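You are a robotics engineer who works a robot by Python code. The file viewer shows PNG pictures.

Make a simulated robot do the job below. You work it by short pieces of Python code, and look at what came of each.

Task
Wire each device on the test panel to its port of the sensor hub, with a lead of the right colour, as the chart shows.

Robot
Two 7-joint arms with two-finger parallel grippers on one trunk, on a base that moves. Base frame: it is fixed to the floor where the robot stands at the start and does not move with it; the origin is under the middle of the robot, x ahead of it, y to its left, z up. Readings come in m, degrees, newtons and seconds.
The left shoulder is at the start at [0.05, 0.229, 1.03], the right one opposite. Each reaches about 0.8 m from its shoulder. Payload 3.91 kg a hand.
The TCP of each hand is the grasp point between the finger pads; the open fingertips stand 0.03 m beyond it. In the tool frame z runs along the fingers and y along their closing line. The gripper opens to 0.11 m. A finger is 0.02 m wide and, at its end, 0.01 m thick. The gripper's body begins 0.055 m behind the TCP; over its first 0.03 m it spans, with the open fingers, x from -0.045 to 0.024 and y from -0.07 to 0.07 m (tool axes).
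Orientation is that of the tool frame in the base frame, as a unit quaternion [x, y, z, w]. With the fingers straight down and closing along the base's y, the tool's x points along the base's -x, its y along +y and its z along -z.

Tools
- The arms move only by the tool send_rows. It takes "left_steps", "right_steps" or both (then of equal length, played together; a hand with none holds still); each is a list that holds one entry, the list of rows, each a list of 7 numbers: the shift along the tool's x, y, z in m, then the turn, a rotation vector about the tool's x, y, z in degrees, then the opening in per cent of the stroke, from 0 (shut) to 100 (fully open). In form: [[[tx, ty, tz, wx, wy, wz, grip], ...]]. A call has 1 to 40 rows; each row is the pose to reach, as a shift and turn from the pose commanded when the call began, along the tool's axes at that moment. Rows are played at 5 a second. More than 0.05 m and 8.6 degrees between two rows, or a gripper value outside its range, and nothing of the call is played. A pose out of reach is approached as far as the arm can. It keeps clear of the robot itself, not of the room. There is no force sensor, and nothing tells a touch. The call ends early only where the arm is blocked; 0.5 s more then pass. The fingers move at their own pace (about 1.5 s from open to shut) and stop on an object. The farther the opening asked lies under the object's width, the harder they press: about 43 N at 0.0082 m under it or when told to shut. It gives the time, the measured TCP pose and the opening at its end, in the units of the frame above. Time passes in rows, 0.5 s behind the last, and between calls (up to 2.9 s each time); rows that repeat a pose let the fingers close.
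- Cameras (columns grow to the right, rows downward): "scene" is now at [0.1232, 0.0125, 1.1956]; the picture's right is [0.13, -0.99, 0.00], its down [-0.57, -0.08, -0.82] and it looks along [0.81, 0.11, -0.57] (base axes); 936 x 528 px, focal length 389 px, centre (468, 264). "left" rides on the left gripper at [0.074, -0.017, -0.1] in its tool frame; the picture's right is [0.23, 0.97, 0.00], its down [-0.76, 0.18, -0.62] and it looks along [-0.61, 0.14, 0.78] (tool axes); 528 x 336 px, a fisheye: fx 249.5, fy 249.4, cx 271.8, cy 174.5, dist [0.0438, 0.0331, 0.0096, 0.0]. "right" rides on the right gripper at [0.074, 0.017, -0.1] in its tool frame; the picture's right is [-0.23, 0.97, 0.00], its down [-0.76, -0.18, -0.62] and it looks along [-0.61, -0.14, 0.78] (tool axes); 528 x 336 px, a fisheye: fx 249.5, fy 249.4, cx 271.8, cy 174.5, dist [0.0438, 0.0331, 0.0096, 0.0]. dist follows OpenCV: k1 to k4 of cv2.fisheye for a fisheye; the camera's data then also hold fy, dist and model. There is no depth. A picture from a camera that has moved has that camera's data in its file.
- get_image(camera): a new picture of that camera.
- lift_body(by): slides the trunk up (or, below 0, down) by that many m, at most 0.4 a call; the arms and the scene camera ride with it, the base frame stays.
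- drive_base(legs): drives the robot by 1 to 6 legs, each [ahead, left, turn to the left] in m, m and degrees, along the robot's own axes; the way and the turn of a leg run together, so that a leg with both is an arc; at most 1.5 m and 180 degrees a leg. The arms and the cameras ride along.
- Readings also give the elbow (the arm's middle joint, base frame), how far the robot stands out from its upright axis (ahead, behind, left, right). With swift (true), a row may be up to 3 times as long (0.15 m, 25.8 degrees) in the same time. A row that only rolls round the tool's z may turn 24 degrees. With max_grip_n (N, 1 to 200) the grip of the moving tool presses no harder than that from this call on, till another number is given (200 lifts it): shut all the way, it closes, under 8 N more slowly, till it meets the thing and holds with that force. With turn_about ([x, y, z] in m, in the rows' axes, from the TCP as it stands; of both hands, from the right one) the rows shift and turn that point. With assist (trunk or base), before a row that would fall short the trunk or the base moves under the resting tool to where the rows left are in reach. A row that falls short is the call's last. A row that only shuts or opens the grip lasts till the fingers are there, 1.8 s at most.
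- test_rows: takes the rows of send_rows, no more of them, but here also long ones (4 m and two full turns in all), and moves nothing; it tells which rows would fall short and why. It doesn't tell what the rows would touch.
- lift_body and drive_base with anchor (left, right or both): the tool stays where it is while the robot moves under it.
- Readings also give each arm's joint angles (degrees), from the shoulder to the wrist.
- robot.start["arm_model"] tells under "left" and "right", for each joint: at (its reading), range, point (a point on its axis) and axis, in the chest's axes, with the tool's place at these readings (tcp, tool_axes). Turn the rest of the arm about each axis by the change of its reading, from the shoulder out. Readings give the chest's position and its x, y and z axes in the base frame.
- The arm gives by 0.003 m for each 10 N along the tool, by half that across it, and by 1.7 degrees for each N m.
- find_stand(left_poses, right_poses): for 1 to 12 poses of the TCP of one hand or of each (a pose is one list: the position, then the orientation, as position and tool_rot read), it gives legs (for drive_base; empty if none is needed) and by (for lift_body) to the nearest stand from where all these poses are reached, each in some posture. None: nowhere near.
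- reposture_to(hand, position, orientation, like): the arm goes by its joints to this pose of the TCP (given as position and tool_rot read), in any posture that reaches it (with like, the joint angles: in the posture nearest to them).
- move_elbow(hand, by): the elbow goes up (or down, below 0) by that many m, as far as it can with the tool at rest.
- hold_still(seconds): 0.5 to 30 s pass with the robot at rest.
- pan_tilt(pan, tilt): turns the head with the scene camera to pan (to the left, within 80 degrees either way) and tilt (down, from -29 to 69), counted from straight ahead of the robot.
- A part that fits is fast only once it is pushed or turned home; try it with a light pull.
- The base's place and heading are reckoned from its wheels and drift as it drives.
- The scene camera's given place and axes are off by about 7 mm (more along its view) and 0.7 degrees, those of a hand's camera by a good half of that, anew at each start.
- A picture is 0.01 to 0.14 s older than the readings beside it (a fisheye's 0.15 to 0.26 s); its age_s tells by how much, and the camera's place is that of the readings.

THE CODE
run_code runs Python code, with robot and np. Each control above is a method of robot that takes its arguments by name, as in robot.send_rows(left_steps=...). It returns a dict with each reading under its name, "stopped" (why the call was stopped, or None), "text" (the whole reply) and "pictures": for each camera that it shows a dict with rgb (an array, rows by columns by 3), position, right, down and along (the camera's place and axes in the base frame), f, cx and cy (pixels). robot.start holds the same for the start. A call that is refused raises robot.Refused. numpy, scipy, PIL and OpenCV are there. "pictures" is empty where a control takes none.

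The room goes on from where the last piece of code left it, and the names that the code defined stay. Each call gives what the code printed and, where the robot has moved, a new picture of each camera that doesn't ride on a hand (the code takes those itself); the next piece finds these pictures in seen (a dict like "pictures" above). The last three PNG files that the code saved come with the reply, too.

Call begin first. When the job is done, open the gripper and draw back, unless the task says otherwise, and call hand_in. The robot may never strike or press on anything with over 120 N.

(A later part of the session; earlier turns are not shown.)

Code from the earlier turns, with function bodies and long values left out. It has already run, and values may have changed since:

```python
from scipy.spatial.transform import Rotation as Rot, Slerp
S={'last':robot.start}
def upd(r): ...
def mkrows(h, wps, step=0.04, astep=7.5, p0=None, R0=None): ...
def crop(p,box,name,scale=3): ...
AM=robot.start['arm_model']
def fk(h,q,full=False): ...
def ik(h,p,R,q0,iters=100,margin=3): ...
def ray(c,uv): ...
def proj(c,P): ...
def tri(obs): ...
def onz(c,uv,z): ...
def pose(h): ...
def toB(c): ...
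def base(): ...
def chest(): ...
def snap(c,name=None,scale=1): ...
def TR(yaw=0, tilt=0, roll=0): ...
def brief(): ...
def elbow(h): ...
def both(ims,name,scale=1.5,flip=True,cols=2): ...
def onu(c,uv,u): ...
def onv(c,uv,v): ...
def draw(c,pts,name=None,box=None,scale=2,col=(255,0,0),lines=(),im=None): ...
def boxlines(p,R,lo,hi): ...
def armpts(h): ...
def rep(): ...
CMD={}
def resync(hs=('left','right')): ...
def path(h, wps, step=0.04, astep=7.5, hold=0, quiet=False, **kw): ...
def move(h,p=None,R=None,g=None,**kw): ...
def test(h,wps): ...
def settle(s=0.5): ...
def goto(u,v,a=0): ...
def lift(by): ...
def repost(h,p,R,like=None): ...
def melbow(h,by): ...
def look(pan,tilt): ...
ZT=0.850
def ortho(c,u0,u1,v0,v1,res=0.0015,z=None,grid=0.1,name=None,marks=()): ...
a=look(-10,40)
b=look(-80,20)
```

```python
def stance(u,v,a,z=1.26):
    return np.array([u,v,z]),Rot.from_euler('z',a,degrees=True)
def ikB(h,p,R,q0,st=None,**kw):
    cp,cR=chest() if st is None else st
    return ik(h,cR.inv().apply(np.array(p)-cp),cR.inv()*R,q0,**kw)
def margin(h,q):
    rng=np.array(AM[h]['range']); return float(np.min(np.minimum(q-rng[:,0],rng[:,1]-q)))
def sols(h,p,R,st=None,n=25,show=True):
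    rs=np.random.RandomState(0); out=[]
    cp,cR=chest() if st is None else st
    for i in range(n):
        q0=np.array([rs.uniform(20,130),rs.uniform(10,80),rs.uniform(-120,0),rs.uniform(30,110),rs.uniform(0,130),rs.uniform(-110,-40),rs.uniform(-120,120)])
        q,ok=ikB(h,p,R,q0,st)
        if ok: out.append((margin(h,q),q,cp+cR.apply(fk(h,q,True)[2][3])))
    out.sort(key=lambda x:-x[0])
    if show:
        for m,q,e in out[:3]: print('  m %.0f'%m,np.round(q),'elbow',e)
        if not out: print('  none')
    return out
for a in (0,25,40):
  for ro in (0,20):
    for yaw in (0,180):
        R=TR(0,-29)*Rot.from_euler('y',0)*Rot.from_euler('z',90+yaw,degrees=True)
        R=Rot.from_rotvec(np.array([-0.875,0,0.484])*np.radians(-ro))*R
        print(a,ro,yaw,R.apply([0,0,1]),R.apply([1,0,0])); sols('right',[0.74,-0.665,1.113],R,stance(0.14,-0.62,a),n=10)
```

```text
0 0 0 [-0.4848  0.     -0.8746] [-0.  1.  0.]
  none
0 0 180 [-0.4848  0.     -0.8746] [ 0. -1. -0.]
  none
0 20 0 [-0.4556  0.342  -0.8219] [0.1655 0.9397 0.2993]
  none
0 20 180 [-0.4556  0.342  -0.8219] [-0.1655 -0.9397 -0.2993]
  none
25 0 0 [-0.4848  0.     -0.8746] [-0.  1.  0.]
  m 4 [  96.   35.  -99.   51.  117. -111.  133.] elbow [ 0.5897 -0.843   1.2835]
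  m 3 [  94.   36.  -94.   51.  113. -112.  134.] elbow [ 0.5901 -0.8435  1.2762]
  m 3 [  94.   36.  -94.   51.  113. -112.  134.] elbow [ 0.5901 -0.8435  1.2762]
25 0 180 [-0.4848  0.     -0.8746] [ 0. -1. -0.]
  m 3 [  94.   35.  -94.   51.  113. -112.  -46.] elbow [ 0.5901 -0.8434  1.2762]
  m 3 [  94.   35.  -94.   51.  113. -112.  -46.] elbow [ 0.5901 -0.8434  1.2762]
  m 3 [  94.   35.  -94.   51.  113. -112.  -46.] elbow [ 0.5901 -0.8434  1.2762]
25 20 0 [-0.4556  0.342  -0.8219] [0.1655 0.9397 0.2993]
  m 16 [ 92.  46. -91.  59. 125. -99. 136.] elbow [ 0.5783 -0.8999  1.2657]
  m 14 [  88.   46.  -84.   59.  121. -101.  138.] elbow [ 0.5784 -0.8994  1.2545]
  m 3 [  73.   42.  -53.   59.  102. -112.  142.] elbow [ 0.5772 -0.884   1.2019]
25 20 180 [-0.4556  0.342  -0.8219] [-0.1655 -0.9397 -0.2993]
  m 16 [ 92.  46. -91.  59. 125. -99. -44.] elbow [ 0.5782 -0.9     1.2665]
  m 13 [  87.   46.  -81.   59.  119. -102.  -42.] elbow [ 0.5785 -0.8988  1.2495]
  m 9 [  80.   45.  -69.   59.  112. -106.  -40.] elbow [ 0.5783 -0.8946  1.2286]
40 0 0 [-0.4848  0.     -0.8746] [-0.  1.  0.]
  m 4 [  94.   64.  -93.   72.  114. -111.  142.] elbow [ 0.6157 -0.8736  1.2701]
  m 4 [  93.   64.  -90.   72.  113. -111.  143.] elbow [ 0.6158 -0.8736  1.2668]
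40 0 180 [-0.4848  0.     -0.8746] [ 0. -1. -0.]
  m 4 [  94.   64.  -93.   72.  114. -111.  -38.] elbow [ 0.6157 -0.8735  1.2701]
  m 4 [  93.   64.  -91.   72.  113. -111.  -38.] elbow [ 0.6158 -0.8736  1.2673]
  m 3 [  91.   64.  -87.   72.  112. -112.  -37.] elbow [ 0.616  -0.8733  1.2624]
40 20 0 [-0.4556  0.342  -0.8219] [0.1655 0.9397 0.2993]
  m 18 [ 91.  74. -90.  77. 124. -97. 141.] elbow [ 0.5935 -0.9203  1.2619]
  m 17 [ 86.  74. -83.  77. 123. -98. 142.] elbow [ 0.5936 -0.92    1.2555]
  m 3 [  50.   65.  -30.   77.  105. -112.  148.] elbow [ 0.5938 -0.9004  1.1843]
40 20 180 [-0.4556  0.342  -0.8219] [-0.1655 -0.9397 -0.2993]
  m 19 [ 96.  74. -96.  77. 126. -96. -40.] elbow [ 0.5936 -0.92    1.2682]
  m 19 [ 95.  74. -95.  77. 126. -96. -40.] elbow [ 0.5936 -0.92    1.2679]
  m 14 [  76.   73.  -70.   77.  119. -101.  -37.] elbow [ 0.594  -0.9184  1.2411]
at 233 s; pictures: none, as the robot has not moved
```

```python
goto(0.12,-0.62,0)
move('right',[0.50,-1.0,1.30],TR(0,40)); melbow('right',0.2)
C0a=look(0,32); brief()
crop(C0a,(280,150,700,500),'a.png',3)
```

```text
t 248.0 stopped None base [ 0.1222 -0.6016 -0.6   ] chest z 1.2581 head [0.0, 32.0]
  left [ 0.4246 -0.2002  1.3011] yaw,tilt,roll [-0.9 29.8  0.2] w 0.1098 q [106.9, 97.0, -56.2, 125.9, 104.0, -105.9, 31.0]
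  right [ 0.4986 -1.0014  1.3008] yaw,tilt,roll [ 0.3 40.3  0.1] w 0.0441 q [24.3, 88.1, 18.4, 122.9, 90.3, -92.9, 31.8]
at 248 s; pictures: scene, a.png
```

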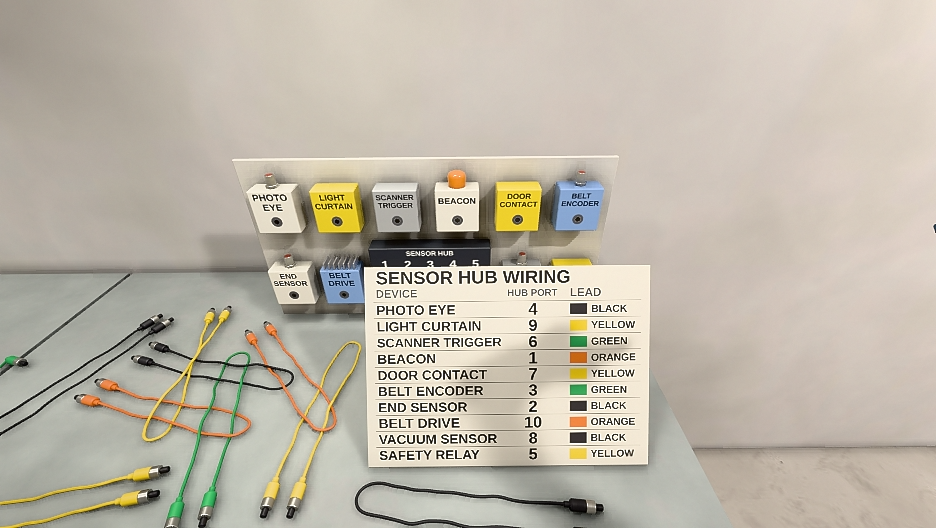

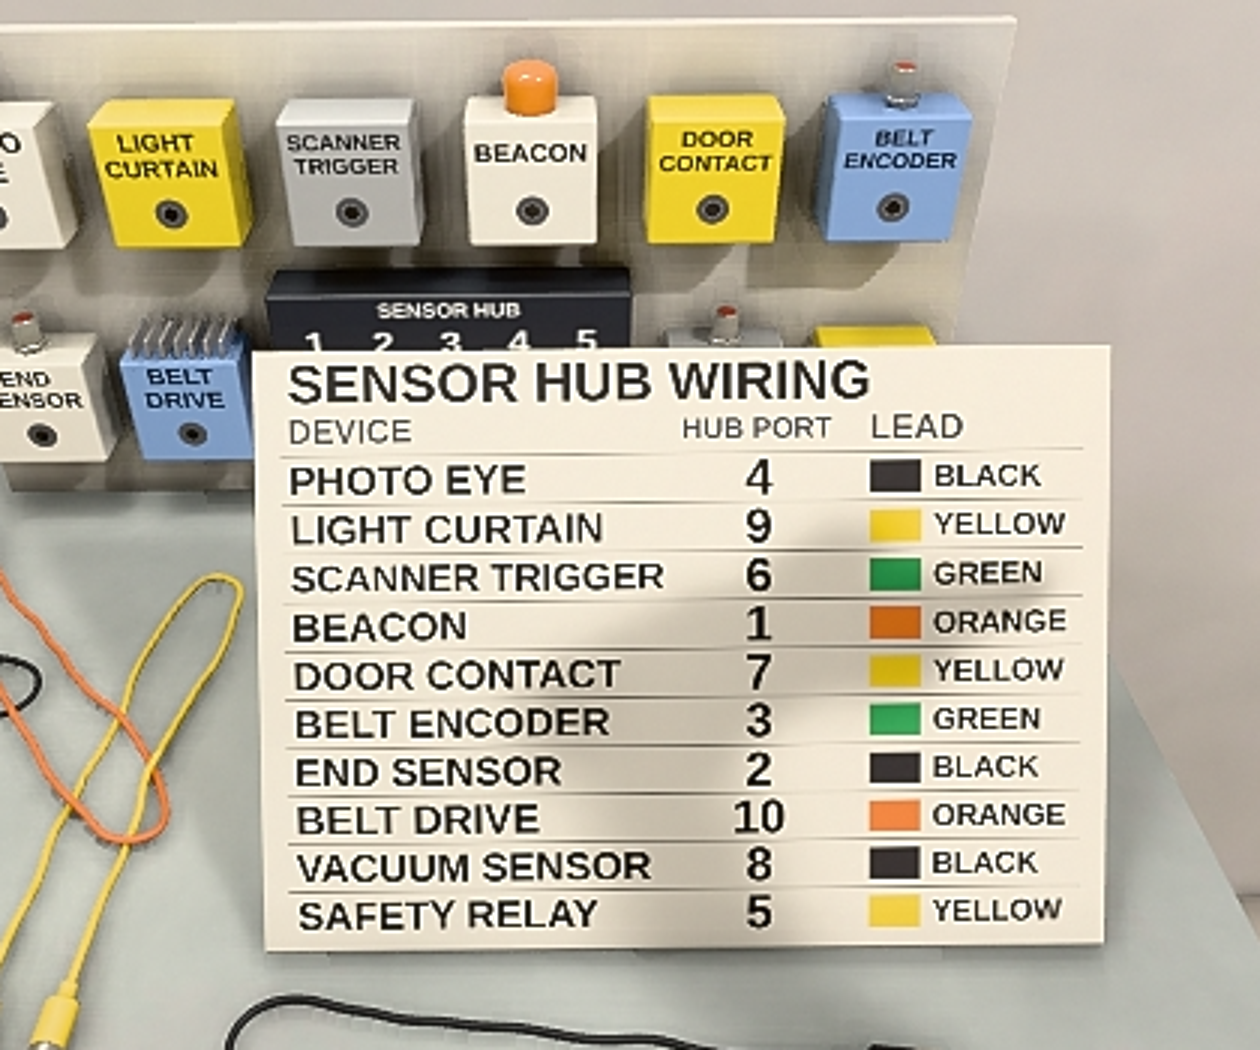

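```python
def cp_(xy,box,s): return (np.array(xy,float)+0.5)/s-0.5+np.array(box[:2])
bx=(280,150)
for n,xy,z in [('TL',(252,352),1.122),('TR',(1111,346),1.122),('BL',(266,950),ZT),('BR',(1104,942),ZT),('panTR',(1017,17),1.222)]: print(n,onz(C0a,cp_(xy,bx,3),z))
goto(0.13,-0.61,25)
C0b=look(-30,32)
for n,uv in [('x',(0,0))]: pass
crop(C0b,(250,130,700,500),'a.png',3); brief()
```

```text
TL [ 0.7319 -0.4559  1.122 ]
TR [ 0.733  -0.8802  1.122 ]
BL [ 0.5897 -0.4553  0.85  ]
BR [ 0.5895 -0.8856  0.85  ]
panTR [ 0.9495 -0.8865  1.222 ]
t 252.1 stopped None base [ 0.1326 -0.6127 24.5   ] chest z 1.2588 head [-29.9, 32.0]
  left [ 0.2299 -0.1178  1.3009] yaw,tilt,roll [24.4 29.8  0.1] w 0.1098 q [106.9, 97.0, -56.2, 125.9, 104.0, -105.9, 31.0]
  right [ 0.6391 -0.8101  1.3   ] yaw,tilt,roll [25.5 40.1  0.1] w 0.0441 q [24.3, 88.1, 18.4, 122.9, 90.3, -92.9, 31.8]
at 252 s; pictures: scene, a.png
```

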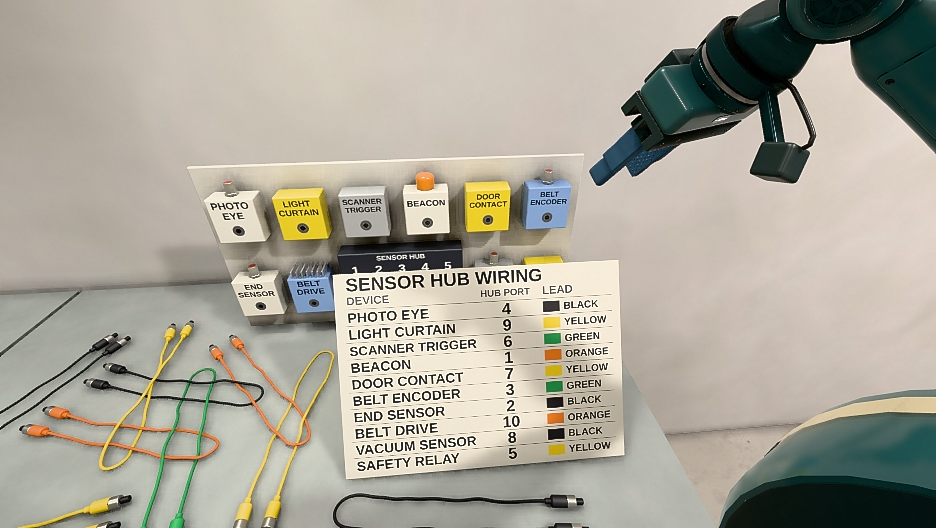

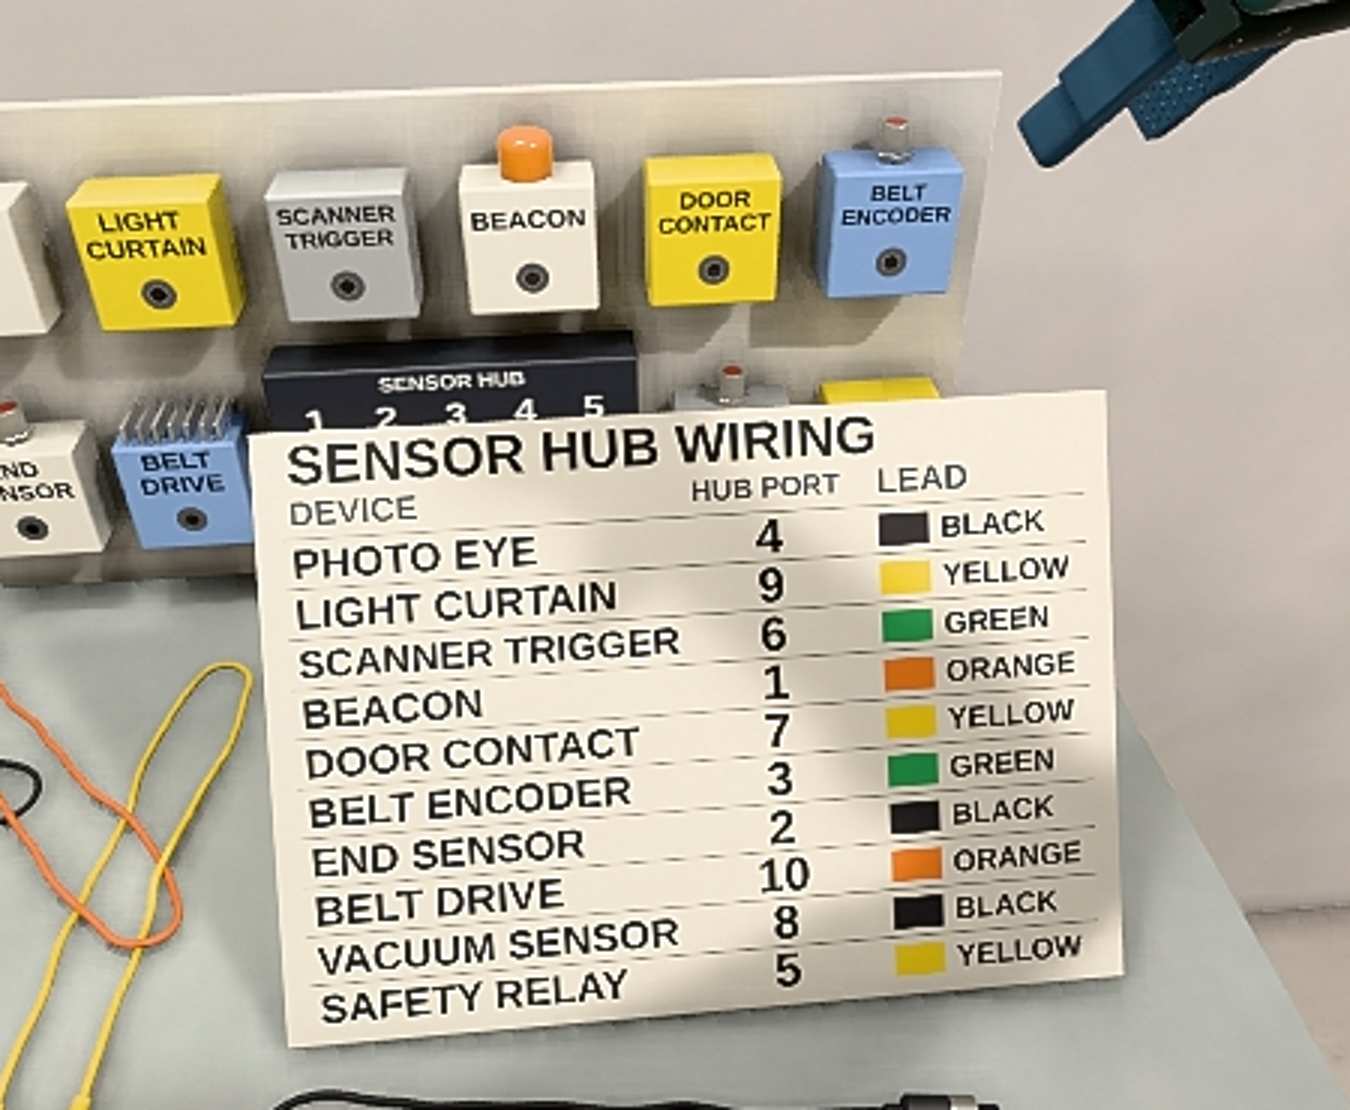

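```python
bx=(250,130)
for n,xy,z in [('TL',(249,434),1.122),('TR',(1106,391),1.122),('BL',(288,1048),ZT),('BR',(1123,974),ZT),('panTR',(1001,71),1.222)]: print(n,onz(C0b,cp_(xy,bx,3),z))
def chartR(al=28.5,ro=20):
    R=TR(0,-al)*Rot.from_euler('z',270,degrees=True)
    return Rot.from_rotvec(np.array([-np.cos(np.radians(al)),0,np.sin(np.radians(al))])*np.radians(-ro))*R
Rc=chartR(); print(Rc.apply([0,0,1]))
pre=np.array([0.735,-0.675,1.12])-0.075*Rc.apply([0,0,1]); print(pre)
s=sols('right',pre,Rc)
s2=sols('right',[0.62,-0.80,1.28],TR(60,10))
```

```text
TL [ 0.731 -0.457  1.122]
TR [ 0.7322 -0.8807  1.122 ]
BL [ 0.5885 -0.4554  0.85  ]
BR [ 0.5887 -0.8856  0.85  ]
panTR [ 0.9476 -0.8853  1.222 ]
[-0.4484  0.342  -0.8258]
[ 0.7686 -0.7007  1.1819]
  m 3 [ 101.   40.  -97.   38.  127. -112.  -54.] elbow [ 0.571  -0.8615  1.3029]
  m 5 [ 126.   77.  -90.  107.  110. -110.   -0.] elbow [ 0.4591 -1.0406  1.3099]
  m 4 [ 121.   77.  -84.  107.  109. -111.    0.] elbow [ 0.4622 -1.0391  1.3054]
at 252 s; pictures: none, as the robot has not moved
```

```python
lift(0.018); print(S['last']['trunk travel left (down, up)'])
Rc=chartR(28.5,25)
E0=np.array([0.732,-0.672,1.122])
pre=E0-0.05*Rc.apply([0,0,1])
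s=sols('right',pre,Rc)
p1=np.array([0.62,-0.82,1.28])
repost('right',p1,TR(40,20),like=[100,75,-85,105,105,-100,0]); brief()
print(test('right',[([0.72,-0.73,1.22],chartR(15,25)),(pre,Rc),(E0+0.012*Rc.apply([0,0,1]),Rc)]))
```

```text
[-0.497, 0.006]
  m 13 [  96.   47.  -95.   51.  130. -102.  -50.] elbow [ 0.5623 -0.8979  1.2994]
  m 11 [  94.   47.  -89.   51.  126. -104.  -49.] elbow [ 0.5629 -0.8978  1.2908]
  m 9 [  90.   47.  -82.   51.  122. -106.  -48.] elbow [ 0.5636 -0.8969  1.28  ]
t 257.1 stopped None base [ 0.1326 -0.6127 24.5   ] chest z 1.285 head [-29.9, 32.0]
  left [ 0.2301 -0.1174  1.322 ] yaw,tilt,roll [24.5 29.8  0.1] w 0.1098 q [117.7, 97.3, -67.2, 126.8, 103.0, -106.3, 31.1]
  right [ 0.6198 -0.8198  1.2826] yaw,tilt,roll [40.1 20.1 -0. ] w 0.0441 q [70.8, 86.8, -33.8, 116.5, 101.1, -104.0, 16.5]
every row is in reach
at 257 s; pictures: scene
```

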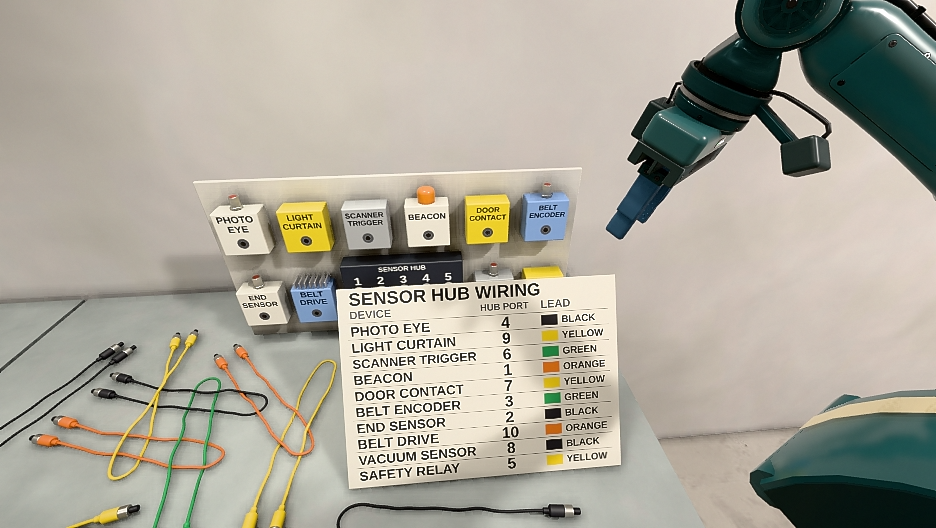

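```python
path('right',[([0.72,-0.73,1.22],chartR(15,25),48),(pre,Rc)],step=0.025,hold=2); brief()
K1=snap('right')
draw(K1,[E0],'a.png',scale=2,lines=[([0.732,-0.457,1.122],[0.732,-0.881,1.122]),([0.589,-0.457,0.85],[0.732,-0.457,1.122])]);
```

```text
t 260.5 stopped None base [ 0.1326 -0.6127 24.5   ] chest z 1.2829 head [-29.9, 32.0]
  left [ 0.2304 -0.1175  1.3222] yaw,tilt,roll [24.4 29.8  0.1] w 0.1098 q [117.9, 96.8, -66.9, 126.4, 103.1, -106.8, 31.2]
  right [ 0.7534 -0.6934  1.1583] yaw,tilt,roll [89.8 24.8 28.7] w 0.0523 q [79.3, 44.3, -58.6, 50.4, 106.3, -112.3, -45.2]
at 261 s; pictures: scene, a.png
```

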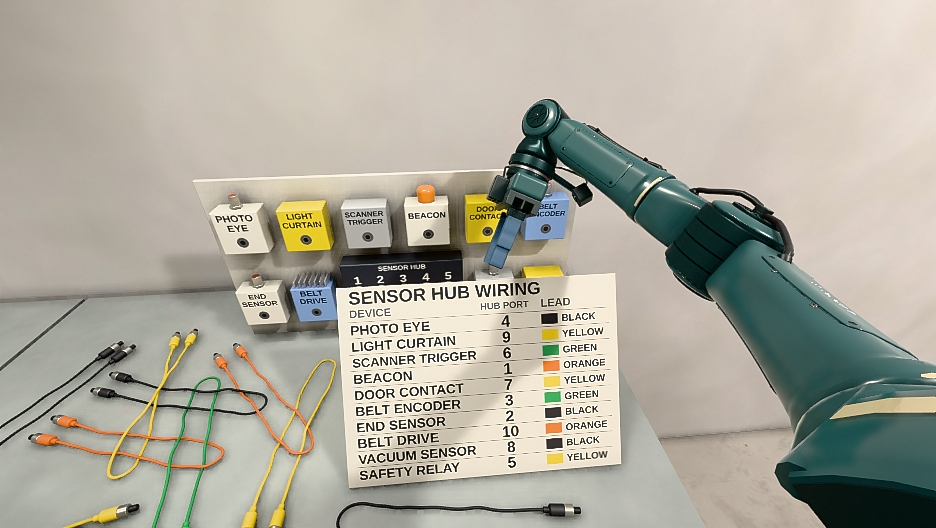

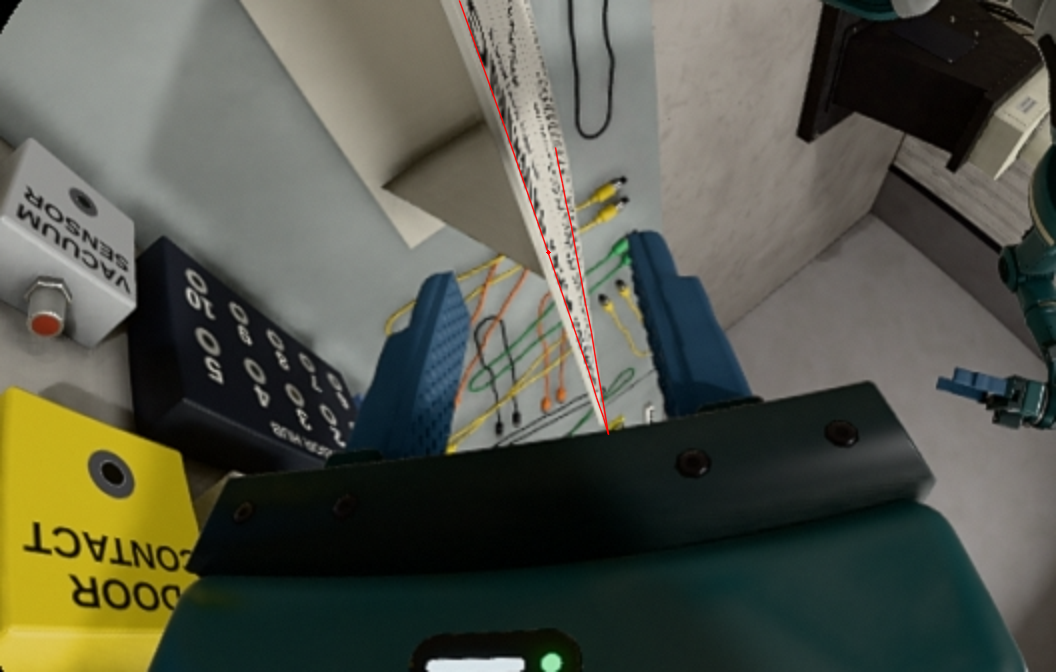

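```python
Rc=chartR(29,25); E0=np.array([0.7335,-0.672,1.121])
Pg=E0+0.012*Rc.apply([0,0,1])
move('right',Pg,Rc,step=0.012,hold=1)
a=snap('scene')
move('right',g=0,hold=3,max_grip_n=20); 
def dev(h):
    p,R=pose(h); return np.round((p-CMD[h][0])*1000,1),np.round(np.degrees((R*CMD[h][1].inv()).as_rotvec()),2),S['last'][h+'_width']
print(dev('right')); b=snap('scene')
move('right',Pg+[0,0,0.004],hold=3); print(dev('right')); c=snap('scene')
def diffim(a,b,box,name,s=2):
    A=a['rgb'].astype(int).mean(2); B=b['rgb'].astype(int).mean(2)
    im=np.stack([A,B,B],-1).astype(np.uint8); crop(im,box,name,s)
diffim(a,c,(300,150,680,520),'a.png',2.5)
```

```text
(array([ 0.5,  0.3, -2.9]), array([ 0.02,  0.67, -0.13]), 0.0024)
(array([ 0.9, -1.1, -4.1]), array([-0.11, -0.28, -0.09]), 0.0024)
at 267 s; pictures: scene, a.png
```

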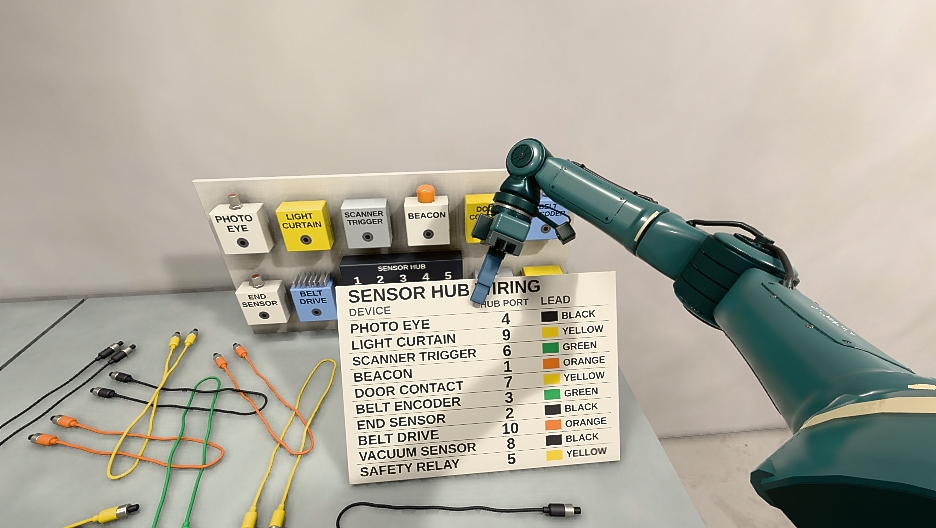

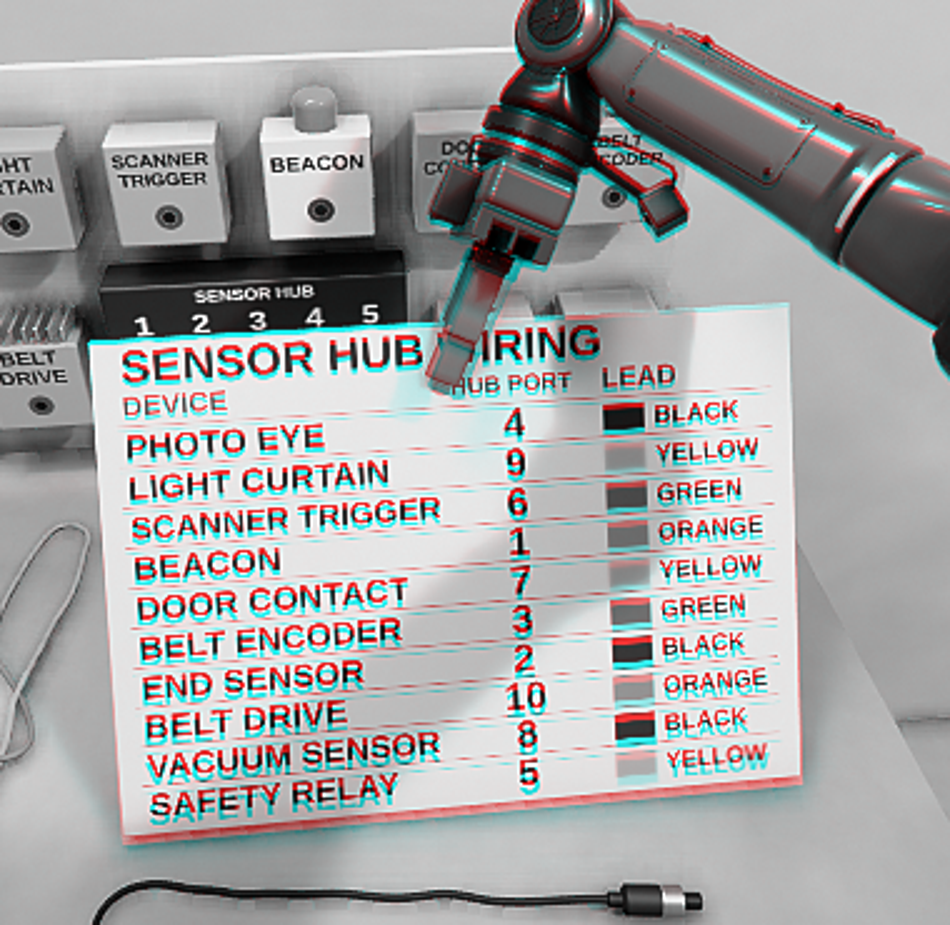

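```python
move('right',Pg+[0,0,0.004],hold=3,max_grip_n=200); print(dev('right'))
move('right',Pg+[-0.005,0,0.04],step=0.008,hold=4); print(dev('right')); a=snap('scene'); k1=snap('right')
settle(3); b=snap('scene'); print(dev('right')); brief()
diffim(a,b,(300,130,680,520),'a.png',1.6)
```

```text
(array([ 1.2, -0.8, -4. ]), array([-0.12,  0.01,  0.24]), 0.0023)
(array([ 0.3, -1.4, -1.9]), array([-0.15,  0.05,  0.09]), 0.0023)
(array([ 0.2, -1.3, -2. ]), array([-0.15,  0.05,  0.09]), 0.0023)
t 272.6 stopped None base [ 0.1326 -0.6127 24.5   ] chest z 1.2833 head [-29.9, 32.0]
  left [ 0.2306 -0.1175  1.3222] yaw,tilt,roll [24.4 29.8  0.1] w 0.1098 q [117.9, 96.9, -67.0, 126.5, 103.1, -106.7, 31.2]
  right [ 0.7234 -0.6682  1.1495] yaw,tilt,roll [90.  24.8 29. ] w 0.0023 q [74.7, 47.1, -57.5, 63.1, 109.5, -107.3, -37.3]
at 273 s; pictures: scene, a.png
```

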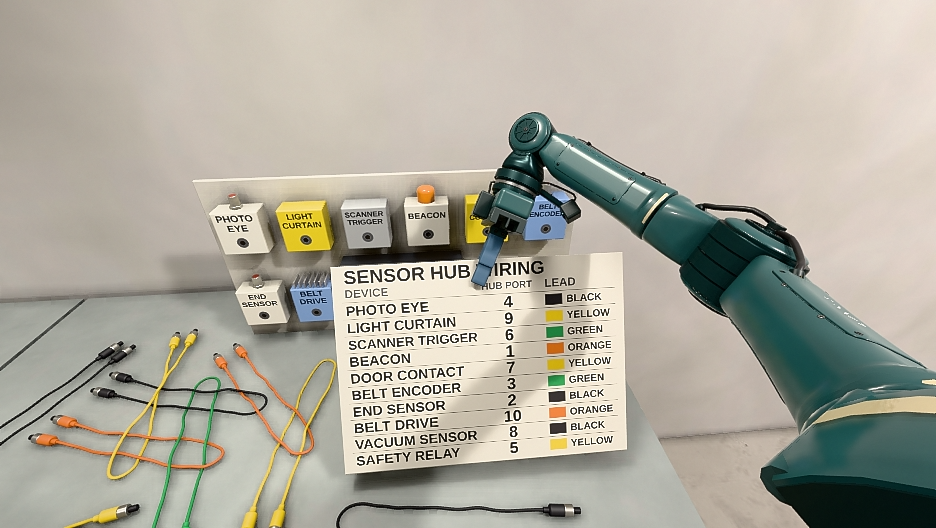

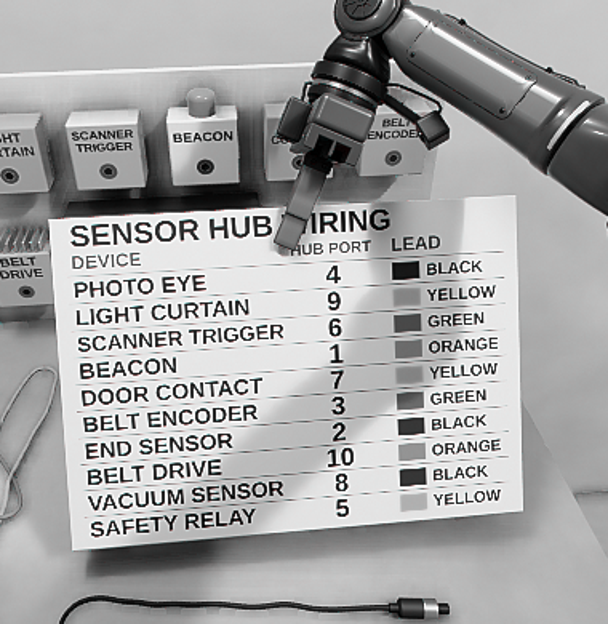

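```python
move('right',[0.70,-0.68,1.185],step=0.012,hold=1); print(dev('right'))
goto(0.05,-0.61,24.5); goto(0.05,0.25,24.5); brief()
p,R=CMD['right']
def yawed(R,a): return Rot.from_euler('z',a,degrees=True)*R
print(test('right',[(p+np.array([0.08,-0.0,0])*k/6,yawed(R,-30*k)) for k in range(1,7)]))
X=look(-30,32)
```

```text
(array([-0. , -0.7, -3.1]), array([-0.12,  0.01,  0.24]), 0.0023)
t 283.5 stopped None base [ 0.0318  0.247  25.7   ] chest z 1.2833 head [-29.9, 32.0]
  left [0.1245 0.7456 1.3222] yaw,tilt,roll [25.5 29.9  0.3] w 0.1098 q [117.9, 96.9, -67.0, 126.5, 103.1, -106.7, 31.2]
  right [0.6038 0.1914 1.1802] yaw,tilt,roll [90.9 24.8 29. ] w 0.0023 q [75.2, 51.7, -55.0, 71.5, 112.9, -109.0, -31.2]
every row is in reach
at 284 s; pictures: scene
```

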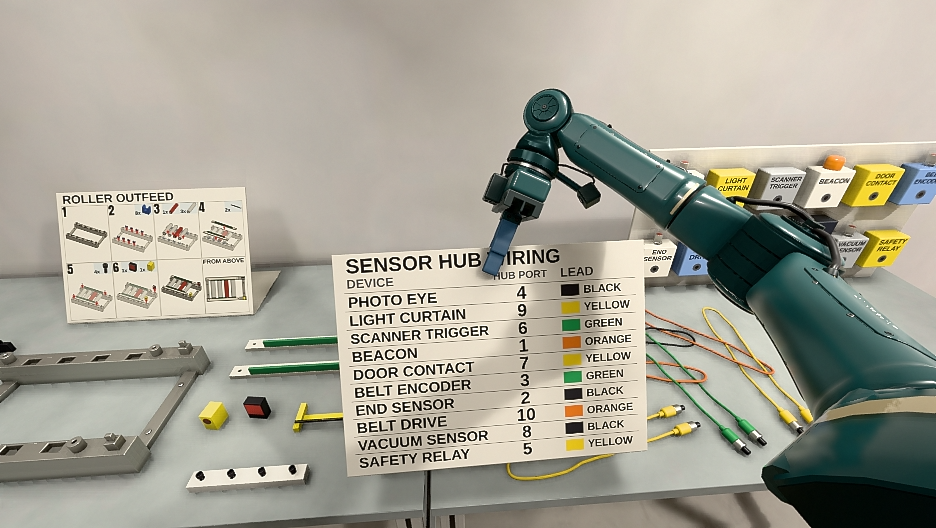

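```python
melbow('right',0.12); print(elbow('right'),dev('right'))
# chart points in the tool frame
cpts=np.array([[0.733,v,1.122] for v in np.linspace(-0.457,-0.881,9)]+[[0.589,v,0.85] for v in (-0.456,-0.885)]+[[0.78,v,0.85] for v in (-0.456,-0.885)])
CH_T=Rc.inv().apply(cpts-Pg)
def segd(P,A,B):
    d=B-A; t=np.clip(((P-A)@d)/(d@d),0,1); return np.linalg.norm(P-(A+t[:,None]*d),axis=1)
def chartclear():
    p,R=pose('right'); P=p+R.apply(CH_T); a=armpts('right')
    return round(segd(P,a[3],a[5]).min(),3),round(segd(P,a[1],a[3]).min(),3)
p,R=CMD['right']; print(chartclear())
for k in range(1,10):
    move('right',p+np.array([0.10,0,0])*k/9,yawed(R,-20.1*k),astep=4,step=0.01)
    c=chartclear(); print(k,c,np.round(elbow('right'),3),S['last']['right_width'])
    if c[0]<0.065 or c[1]<0.085: break
settle(1); brief()
```

```text
[ 0.4431 -0.0633  1.3558] (array([0., 0., 0.]), array([0., 0., 0.]), 0.0023)
(np.float64(0.146), np.float64(0.236))
1 (np.float64(0.145), np.float64(0.208)) [ 0.433 -0.097  1.341] 0.0023
2 (np.float64(0.154), np.float64(0.216)) [ 0.413 -0.123  1.343] 0.0023
3 (np.float64(0.162), np.float64(0.233)) [ 0.4   -0.139  1.347] 0.0023
4 (np.float64(0.161), np.float64(0.264)) [ 0.396 -0.142  1.347] 0.0023
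5 (np.float64(0.163), np.float64(0.313)) [ 0.404 -0.132  1.352] 0.0023
6 (np.float64(0.161), np.float64(0.379)) [ 0.42  -0.106  1.367] 0.0023
7 (np.float64(0.161), np.float64(0.398)) [ 0.435 -0.069  1.385] 0.0023
8 (np.float64(0.163), np.float64(0.353)) [ 0.453 -0.027  1.386] 0.0023
9 (np.float64(0.164), np.float64(0.302)) [0.464 0.015 1.379] 0.0023
t 304.1 stopped None base [ 0.0317  0.2471 25.7   ] chest z 1.2827 head [-29.9, 32.0]
  left [0.1246 0.7456 1.3223] yaw,tilt,roll [25.5 29.9  0.3] w 0.1098 q [120.0, 96.6, -68.6, 126.3, 103.1, -107.2, 31.3]
  right [0.7037 0.1916 1.1838] yaw,tilt,roll [-89.7  24.7  29. ] w 0.0023 q [114.4, 36.5, -119.5, 80.1, 76.1, -91.3, 161.3]
at 304 s; pictures: scene
```

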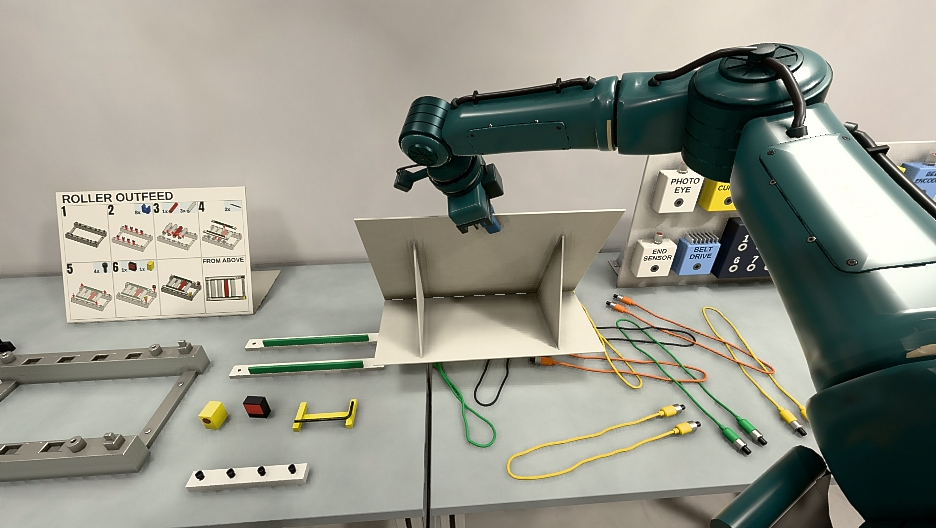

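```python
goto(0.03,0.47,25.7)
def goto_anchor(u,v,anchor):
    b=base(); d=Rot.from_euler('z',-b[2],degrees=True).apply([u-b[0],v-b[1],0])
    r=upd(robot.drive_base(legs=[[float(d[0]),float(d[1]),0.]],anchor=anchor))
    if r['stopped']: print('STOPPED',r['stopped'])
    settle(); resync(); return r
goto_anchor(0.04,0.64,'right'); goto_anchor(0.14,0.64,'right'); brief()
X=look(-40,35)
ortho(X,0.42,1.2,-0.1,1.0,name='a.png',z=0.852)
p,R=CMD['right']
print(test('right',[([0.92,0.41,1.17],R),([0.92,0.41,1.112],R)]))
```

```text
t 315.0 stopped None base [ 0.1349  0.6431 25.6   ] chest z 1.2818 head [-29.9, 32.0]
  left [0.2315 1.1349 1.3202] yaw,tilt,roll [25.3 29.8  0.1] w 0.1098 q [119.9, 96.7, -68.7, 126.4, 103.0, -107.1, 31.3]
  right [0.7028 0.4064 1.1844] yaw,tilt,roll [-89.8  24.7  28.9] w 0.0023 q [128.2, 76.5, -122.3, 119.2, 63.9, -102.0, 158.2]
every row is in reach
at 316 s; pictures: scene, a.png
```

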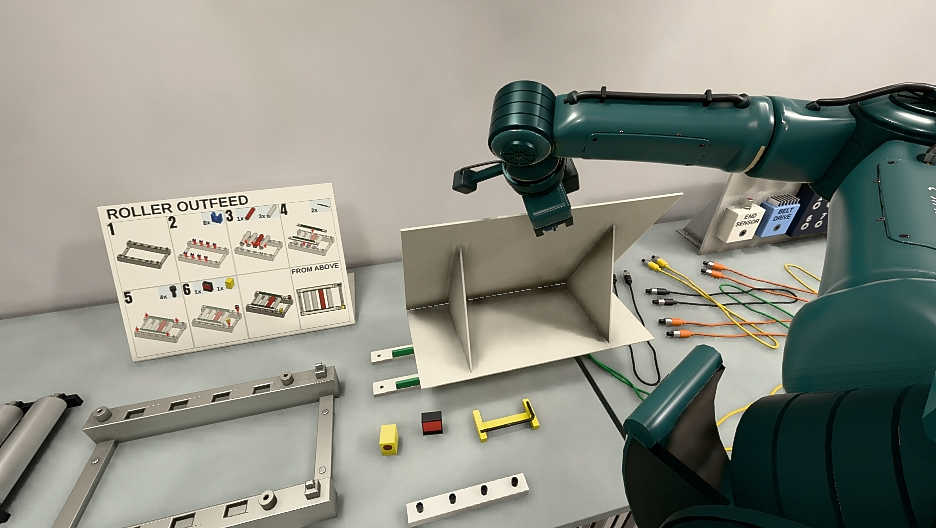

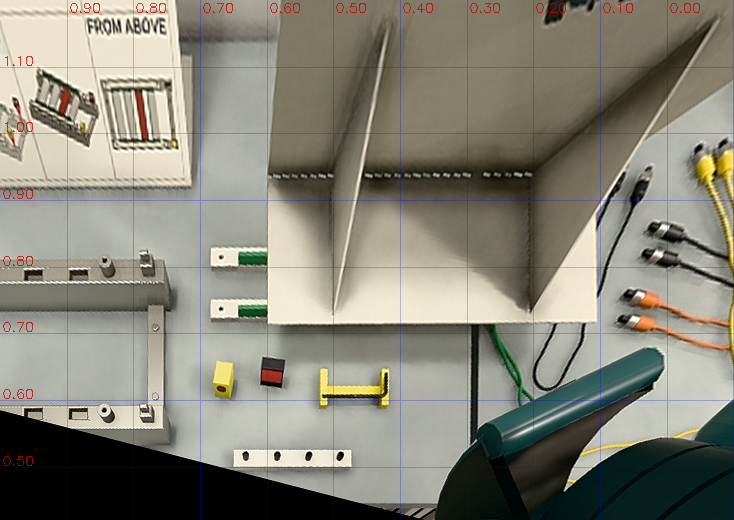

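```python
print(Pg)
move('right',[0.928,0.42,1.18],step=0.015,hold=1); print(dev('right'))
move('right',[0.928,0.42,1.128],step=0.01,hold=2); print(dev('right')); brief()
```

```text
[ 0.7282 -0.6669  1.1115]
(array([-1.2, -0.3,  1.1]), array([ 0.02, -0.09,  0.12]), 0.0023)
(array([-2.8, -0.4,  1.2]), array([0., 0., 0.]), 0.0023)
t 322.3 stopped None base [ 0.135  0.643 25.6  ] chest z 1.2821 head [-40.1, 35.0]
  left [0.2312 1.1355 1.3209] yaw,tilt,roll [25.3 29.8  0.1] w 0.1098 q [119.5, 96.7, -68.4, 126.4, 103.1, -107.0, 31.3]
  right [0.9252 0.4196 1.1292] yaw,tilt,roll [-89.8  24.7  28.9] w 0.0023 q [103.8, 44.4, -121.0, 52.9, 73.2, -71.2, 135.7]
at 322 s; pictures: scene
```

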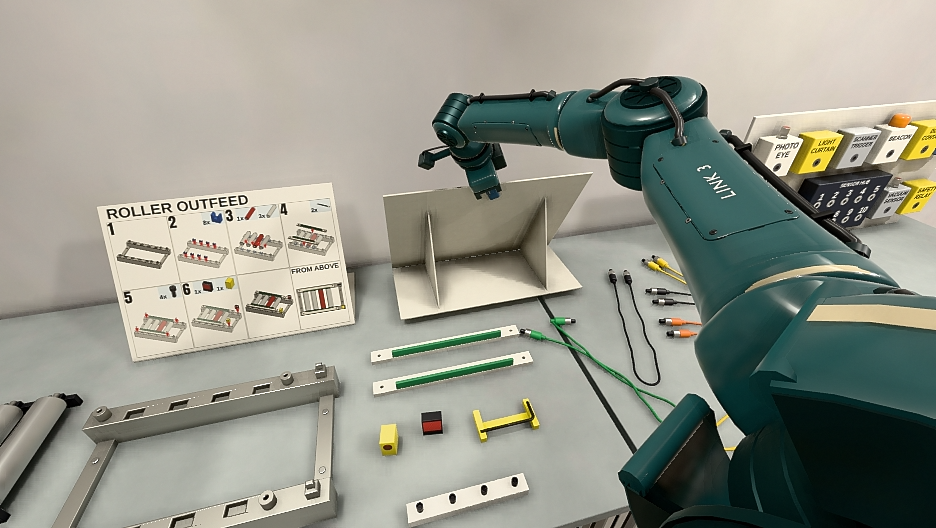

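```python
for z in (1.118,1.113,1.109,1.106):
    move('right',[0.928,0.42,z],hold=2); print(z,dev('right'))
CH_PARK=pose('right'); CH_PARK_BASE=base()
move('right',g=20,hold=1); move('right',g=45,hold=1)
p,R=CMD['right']
move('right',p-0.07*R.apply([0,0,1]),step=0.012)
move('right',[0.72,0.40,1.27],TR(-30,35)); brief()
CH_PARK_IMG=snap('scene')
```

```text
1.118 (array([-2. , -0.8,  0.4]), array([0., 0., 0.]), 0.0023)
1.113 (array([-2. , -1.3, -0.7]), array([0., 0., 0.]), 0.0023)
1.109 (array([-0.5, -1.1,  1.2]), array([-0.26, -0.49, -0.1 ]), 0.0023)
1.106 (array([-1.4, -0. ,  3.8]), array([-0.24, -0.73, -0.04]), 0.0023)
t 331.3 stopped None base [ 0.135  0.643 25.6  ] chest z 1.2836 head [-40.1, 35.0]
  left [0.2307 1.1355 1.3222] yaw,tilt,roll [25.3 29.8  0.1] w 0.1098 q [119.5, 96.8, -68.4, 126.4, 103.1, -107.0, 31.3]
  right [0.7171 0.3995 1.2701] yaw,tilt,roll [-29.8  35.3   0.3] w 0.0495 q [139.3, 77.7, -117.7, 113.0, 71.0, -102.5, 81.6]
at 331 s; pictures: scene
```

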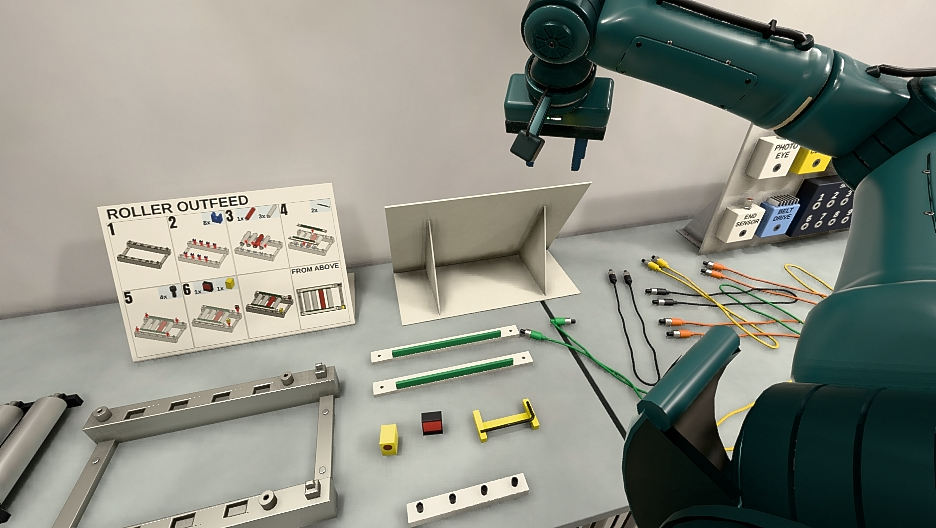

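```python
move('right',[0.60,0.36,1.28],TR(25,35),g=60)
goto(0.03,0.64,25.6); goto(0.03,0.64,0); goto(0.05,-0.50,0); goto(0.21,-0.50,0)
brief(); print(elbow('right'),elbow('left'))
X=look(0,32)
```

```text
t 351.2 stopped None base [ 0.2032 -0.4954  0.1   ] chest z 1.282 head [-40.1, 35.0]
  left [ 0.5058 -0.092   1.3205] yaw,tilt,roll [-0.1 29.9  0.2] w 0.1098 q [119.6, 96.7, -68.3, 126.3, 103.1, -107.1, 31.3]
  right [ 0.5033 -0.9512  1.2794] yaw,tilt,roll [-0.5 35.2  0.1] w 0.0656 q [142.4, 109.9, -93.3, 128.2, 93.2, -103.9, 19.4]
[ 0.2061 -1.0248  1.2136] [0.2351 0.0441 1.2804]
at 353 s; pictures: scene
```

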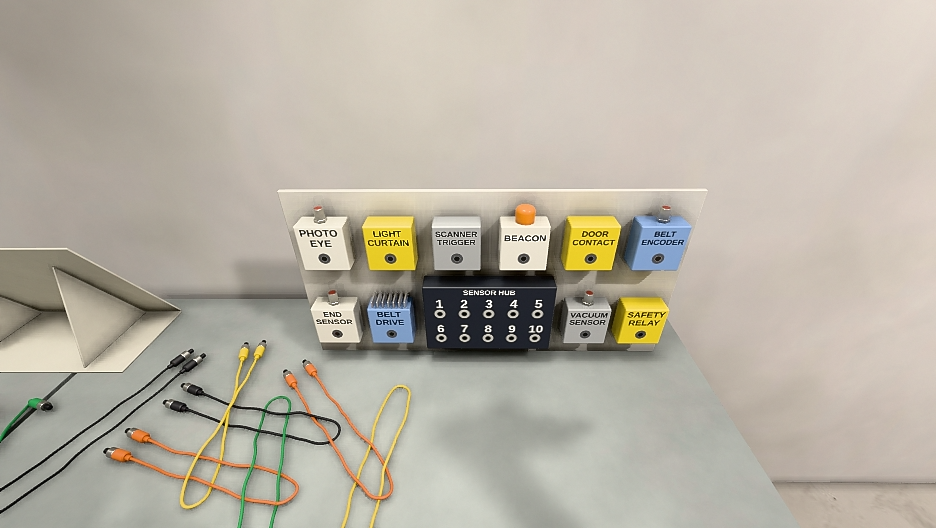

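```python
CAL=[]
for pt in [(0,32),(-28,20),(25,42),(0,48)]: CAL.append(look(*pt))
lift(-0.24)
for pt in [(0,12),(-25,30),(25,5),(0,35)]: CAL.append(look(*pt))
lift(0.13); CAL.append(look(0,28)); brief()
move('right',[0.80,-0.62,1.02],TR(0,40),g=100,hold=2); print(elbow('right')); settle()
a=snap('right','a.png',2); CAL.append(a); brief()
```

```text
t 371.5 stopped None base [ 0.2032 -0.4954  0.1   ] chest z 1.1731 head [0.1, 28.0]
  left [ 0.5056 -0.0929  1.211 ] yaw,tilt,roll [-0.1 29.9  0.2] w 0.1098 q [120.1, 96.7, -68.9, 126.4, 103.0, -107.1, 31.3]
  right [ 0.5025 -0.9495  1.1699] yaw,tilt,roll [-0.5 35.2  0.1] w 0.0656 q [142.7, 110.0, -93.5, 128.2, 93.1, -103.9, 19.4]
[ 0.5301 -0.8666  1.2437]
t 374.9 stopped None base [ 0.2032 -0.4954  0.1   ] chest z 1.1756 head [0.1, 28.0]
  left [ 0.5056 -0.0928  1.2111] yaw,tilt,roll [-0.1 29.9  0.2] w 0.1098 q [119.5, 97.0, -68.7, 126.7, 103.0, -106.7, 31.2]
  right [ 0.7991 -0.6184  1.0206] yaw,tilt,roll [-0.  39.8  0. ] w 0.1098 q [106.2, 29.7, -113.0, 96.4, 62.2, -60.3, 78.6]
at 375 s; pictures: scene, a.png
```

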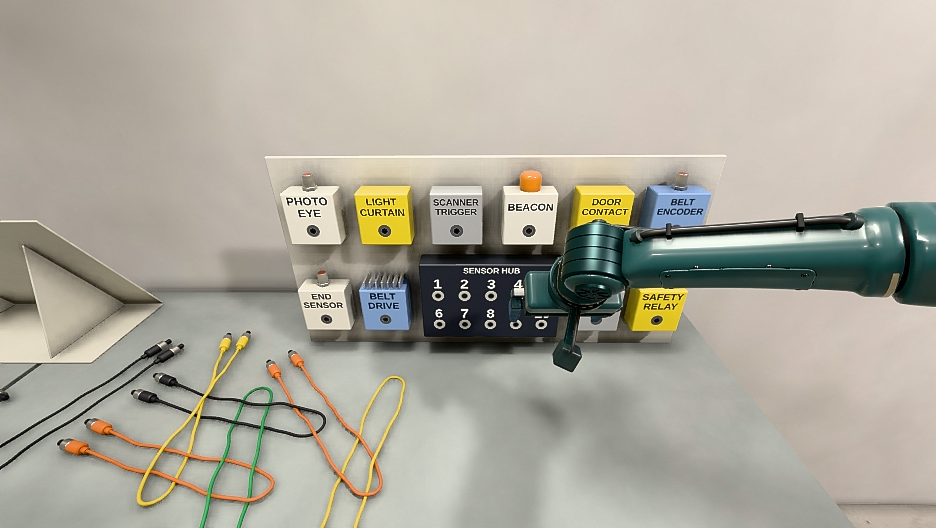

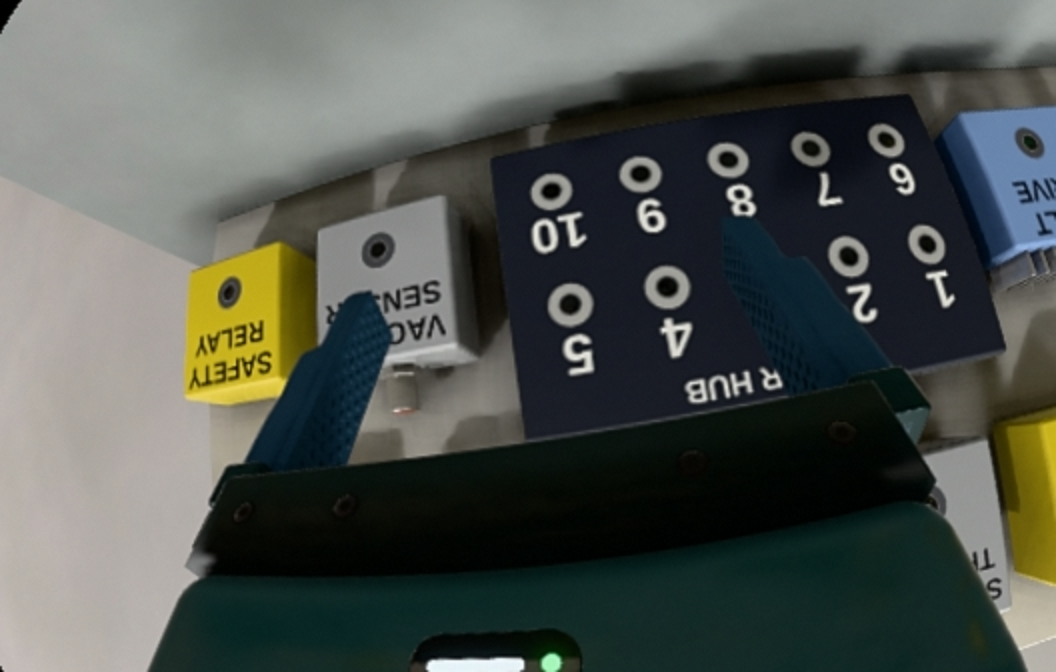

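```python
def calrun(h,poses):
    for p,y,t,r in poses:
        R=TR(y,t,r); tx=test(h,[(p,R)])
        if 'every row' not in tx: print('skip',p,y,t,r,tx[:90]); continue
        move(h,p,R,hold=2); settle(); c=snap(h); c['cmd']=CMD[h]; c['q']=S['last'][h+'_joint angles']; CAL.append(c)
calrun('right',[([0.83,-0.53,1.00],0,40,0),([0.83,-0.53,1.02],30,40,0),([0.82,-0.56,1.05],-25,45,0),([0.80,-0.56,1.00],0,60,0),([0.83,-0.56,1.04],0,22,0),
 ([0.81,-0.55,1.02],0,45,35),([0.81,-0.58,1.02],0,45,-35),([0.80,-0.65,1.16],0,45,0),([0.83,-0.74,1.15],10,40,0),([0.72,-0.62,1.18],0,55,0),([0.78,-0.42,1.16],25,45,0),([0.83,-0.76,0.98],0,40,0),([0.80,-0.40,1.0],20,40,0)])
move('right',[0.60,-0.85,1.12],TR(0,40))
move('left',[0.70,-0.30,1.10],TR(0,40),g=100)
calrun('left',[([0.83,-0.50,1.00],0,40,0),([0.83,-0.52,1.02],-30,40,0),([0.82,-0.48,1.05],25,45,0),([0.80,-0.50,1.00],0,60,0),([0.83,-0.48,1.04],0,22,0),
 ([0.81,-0.50,1.02],0,45,35),([0.81,-0.46,1.02],0,45,-35),([0.80,-0.42,1.16],0,45,0),([0.83,-0.30,1.15],-10,40,0),([0.72,-0.42,1.18],0,55,0),([0.78,-0.62,1.16],-25,45,0),([0.83,-0.30,0.98],0,40,0),([0.80,-0.65,1.0],-20,40,0)])
move('left',[0.60,-0.14,1.12],TR(0,40)); brief(); print(len(CAL))
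```

```text
t 445.5 stopped None base [ 0.2033 -0.4955  0.1   ] chest z 1.1735 head [0.1, 28.0]
  left [ 0.6002 -0.1405  1.1171] yaw,tilt,roll [-0.2 40.   0. ] w 0.1098 q [108.2, 93.6, -86.2, 134.7, 78.2, -76.3, 42.3]
  right [ 0.601  -0.8491  1.1202] yaw,tilt,roll [-0.1 40.  -0.1] w 0.1098 q [136.9, 92.9, -113.8, 135.2, 77.5, -78.7, 43.7]
36
at 445 s; pictures: scene
```

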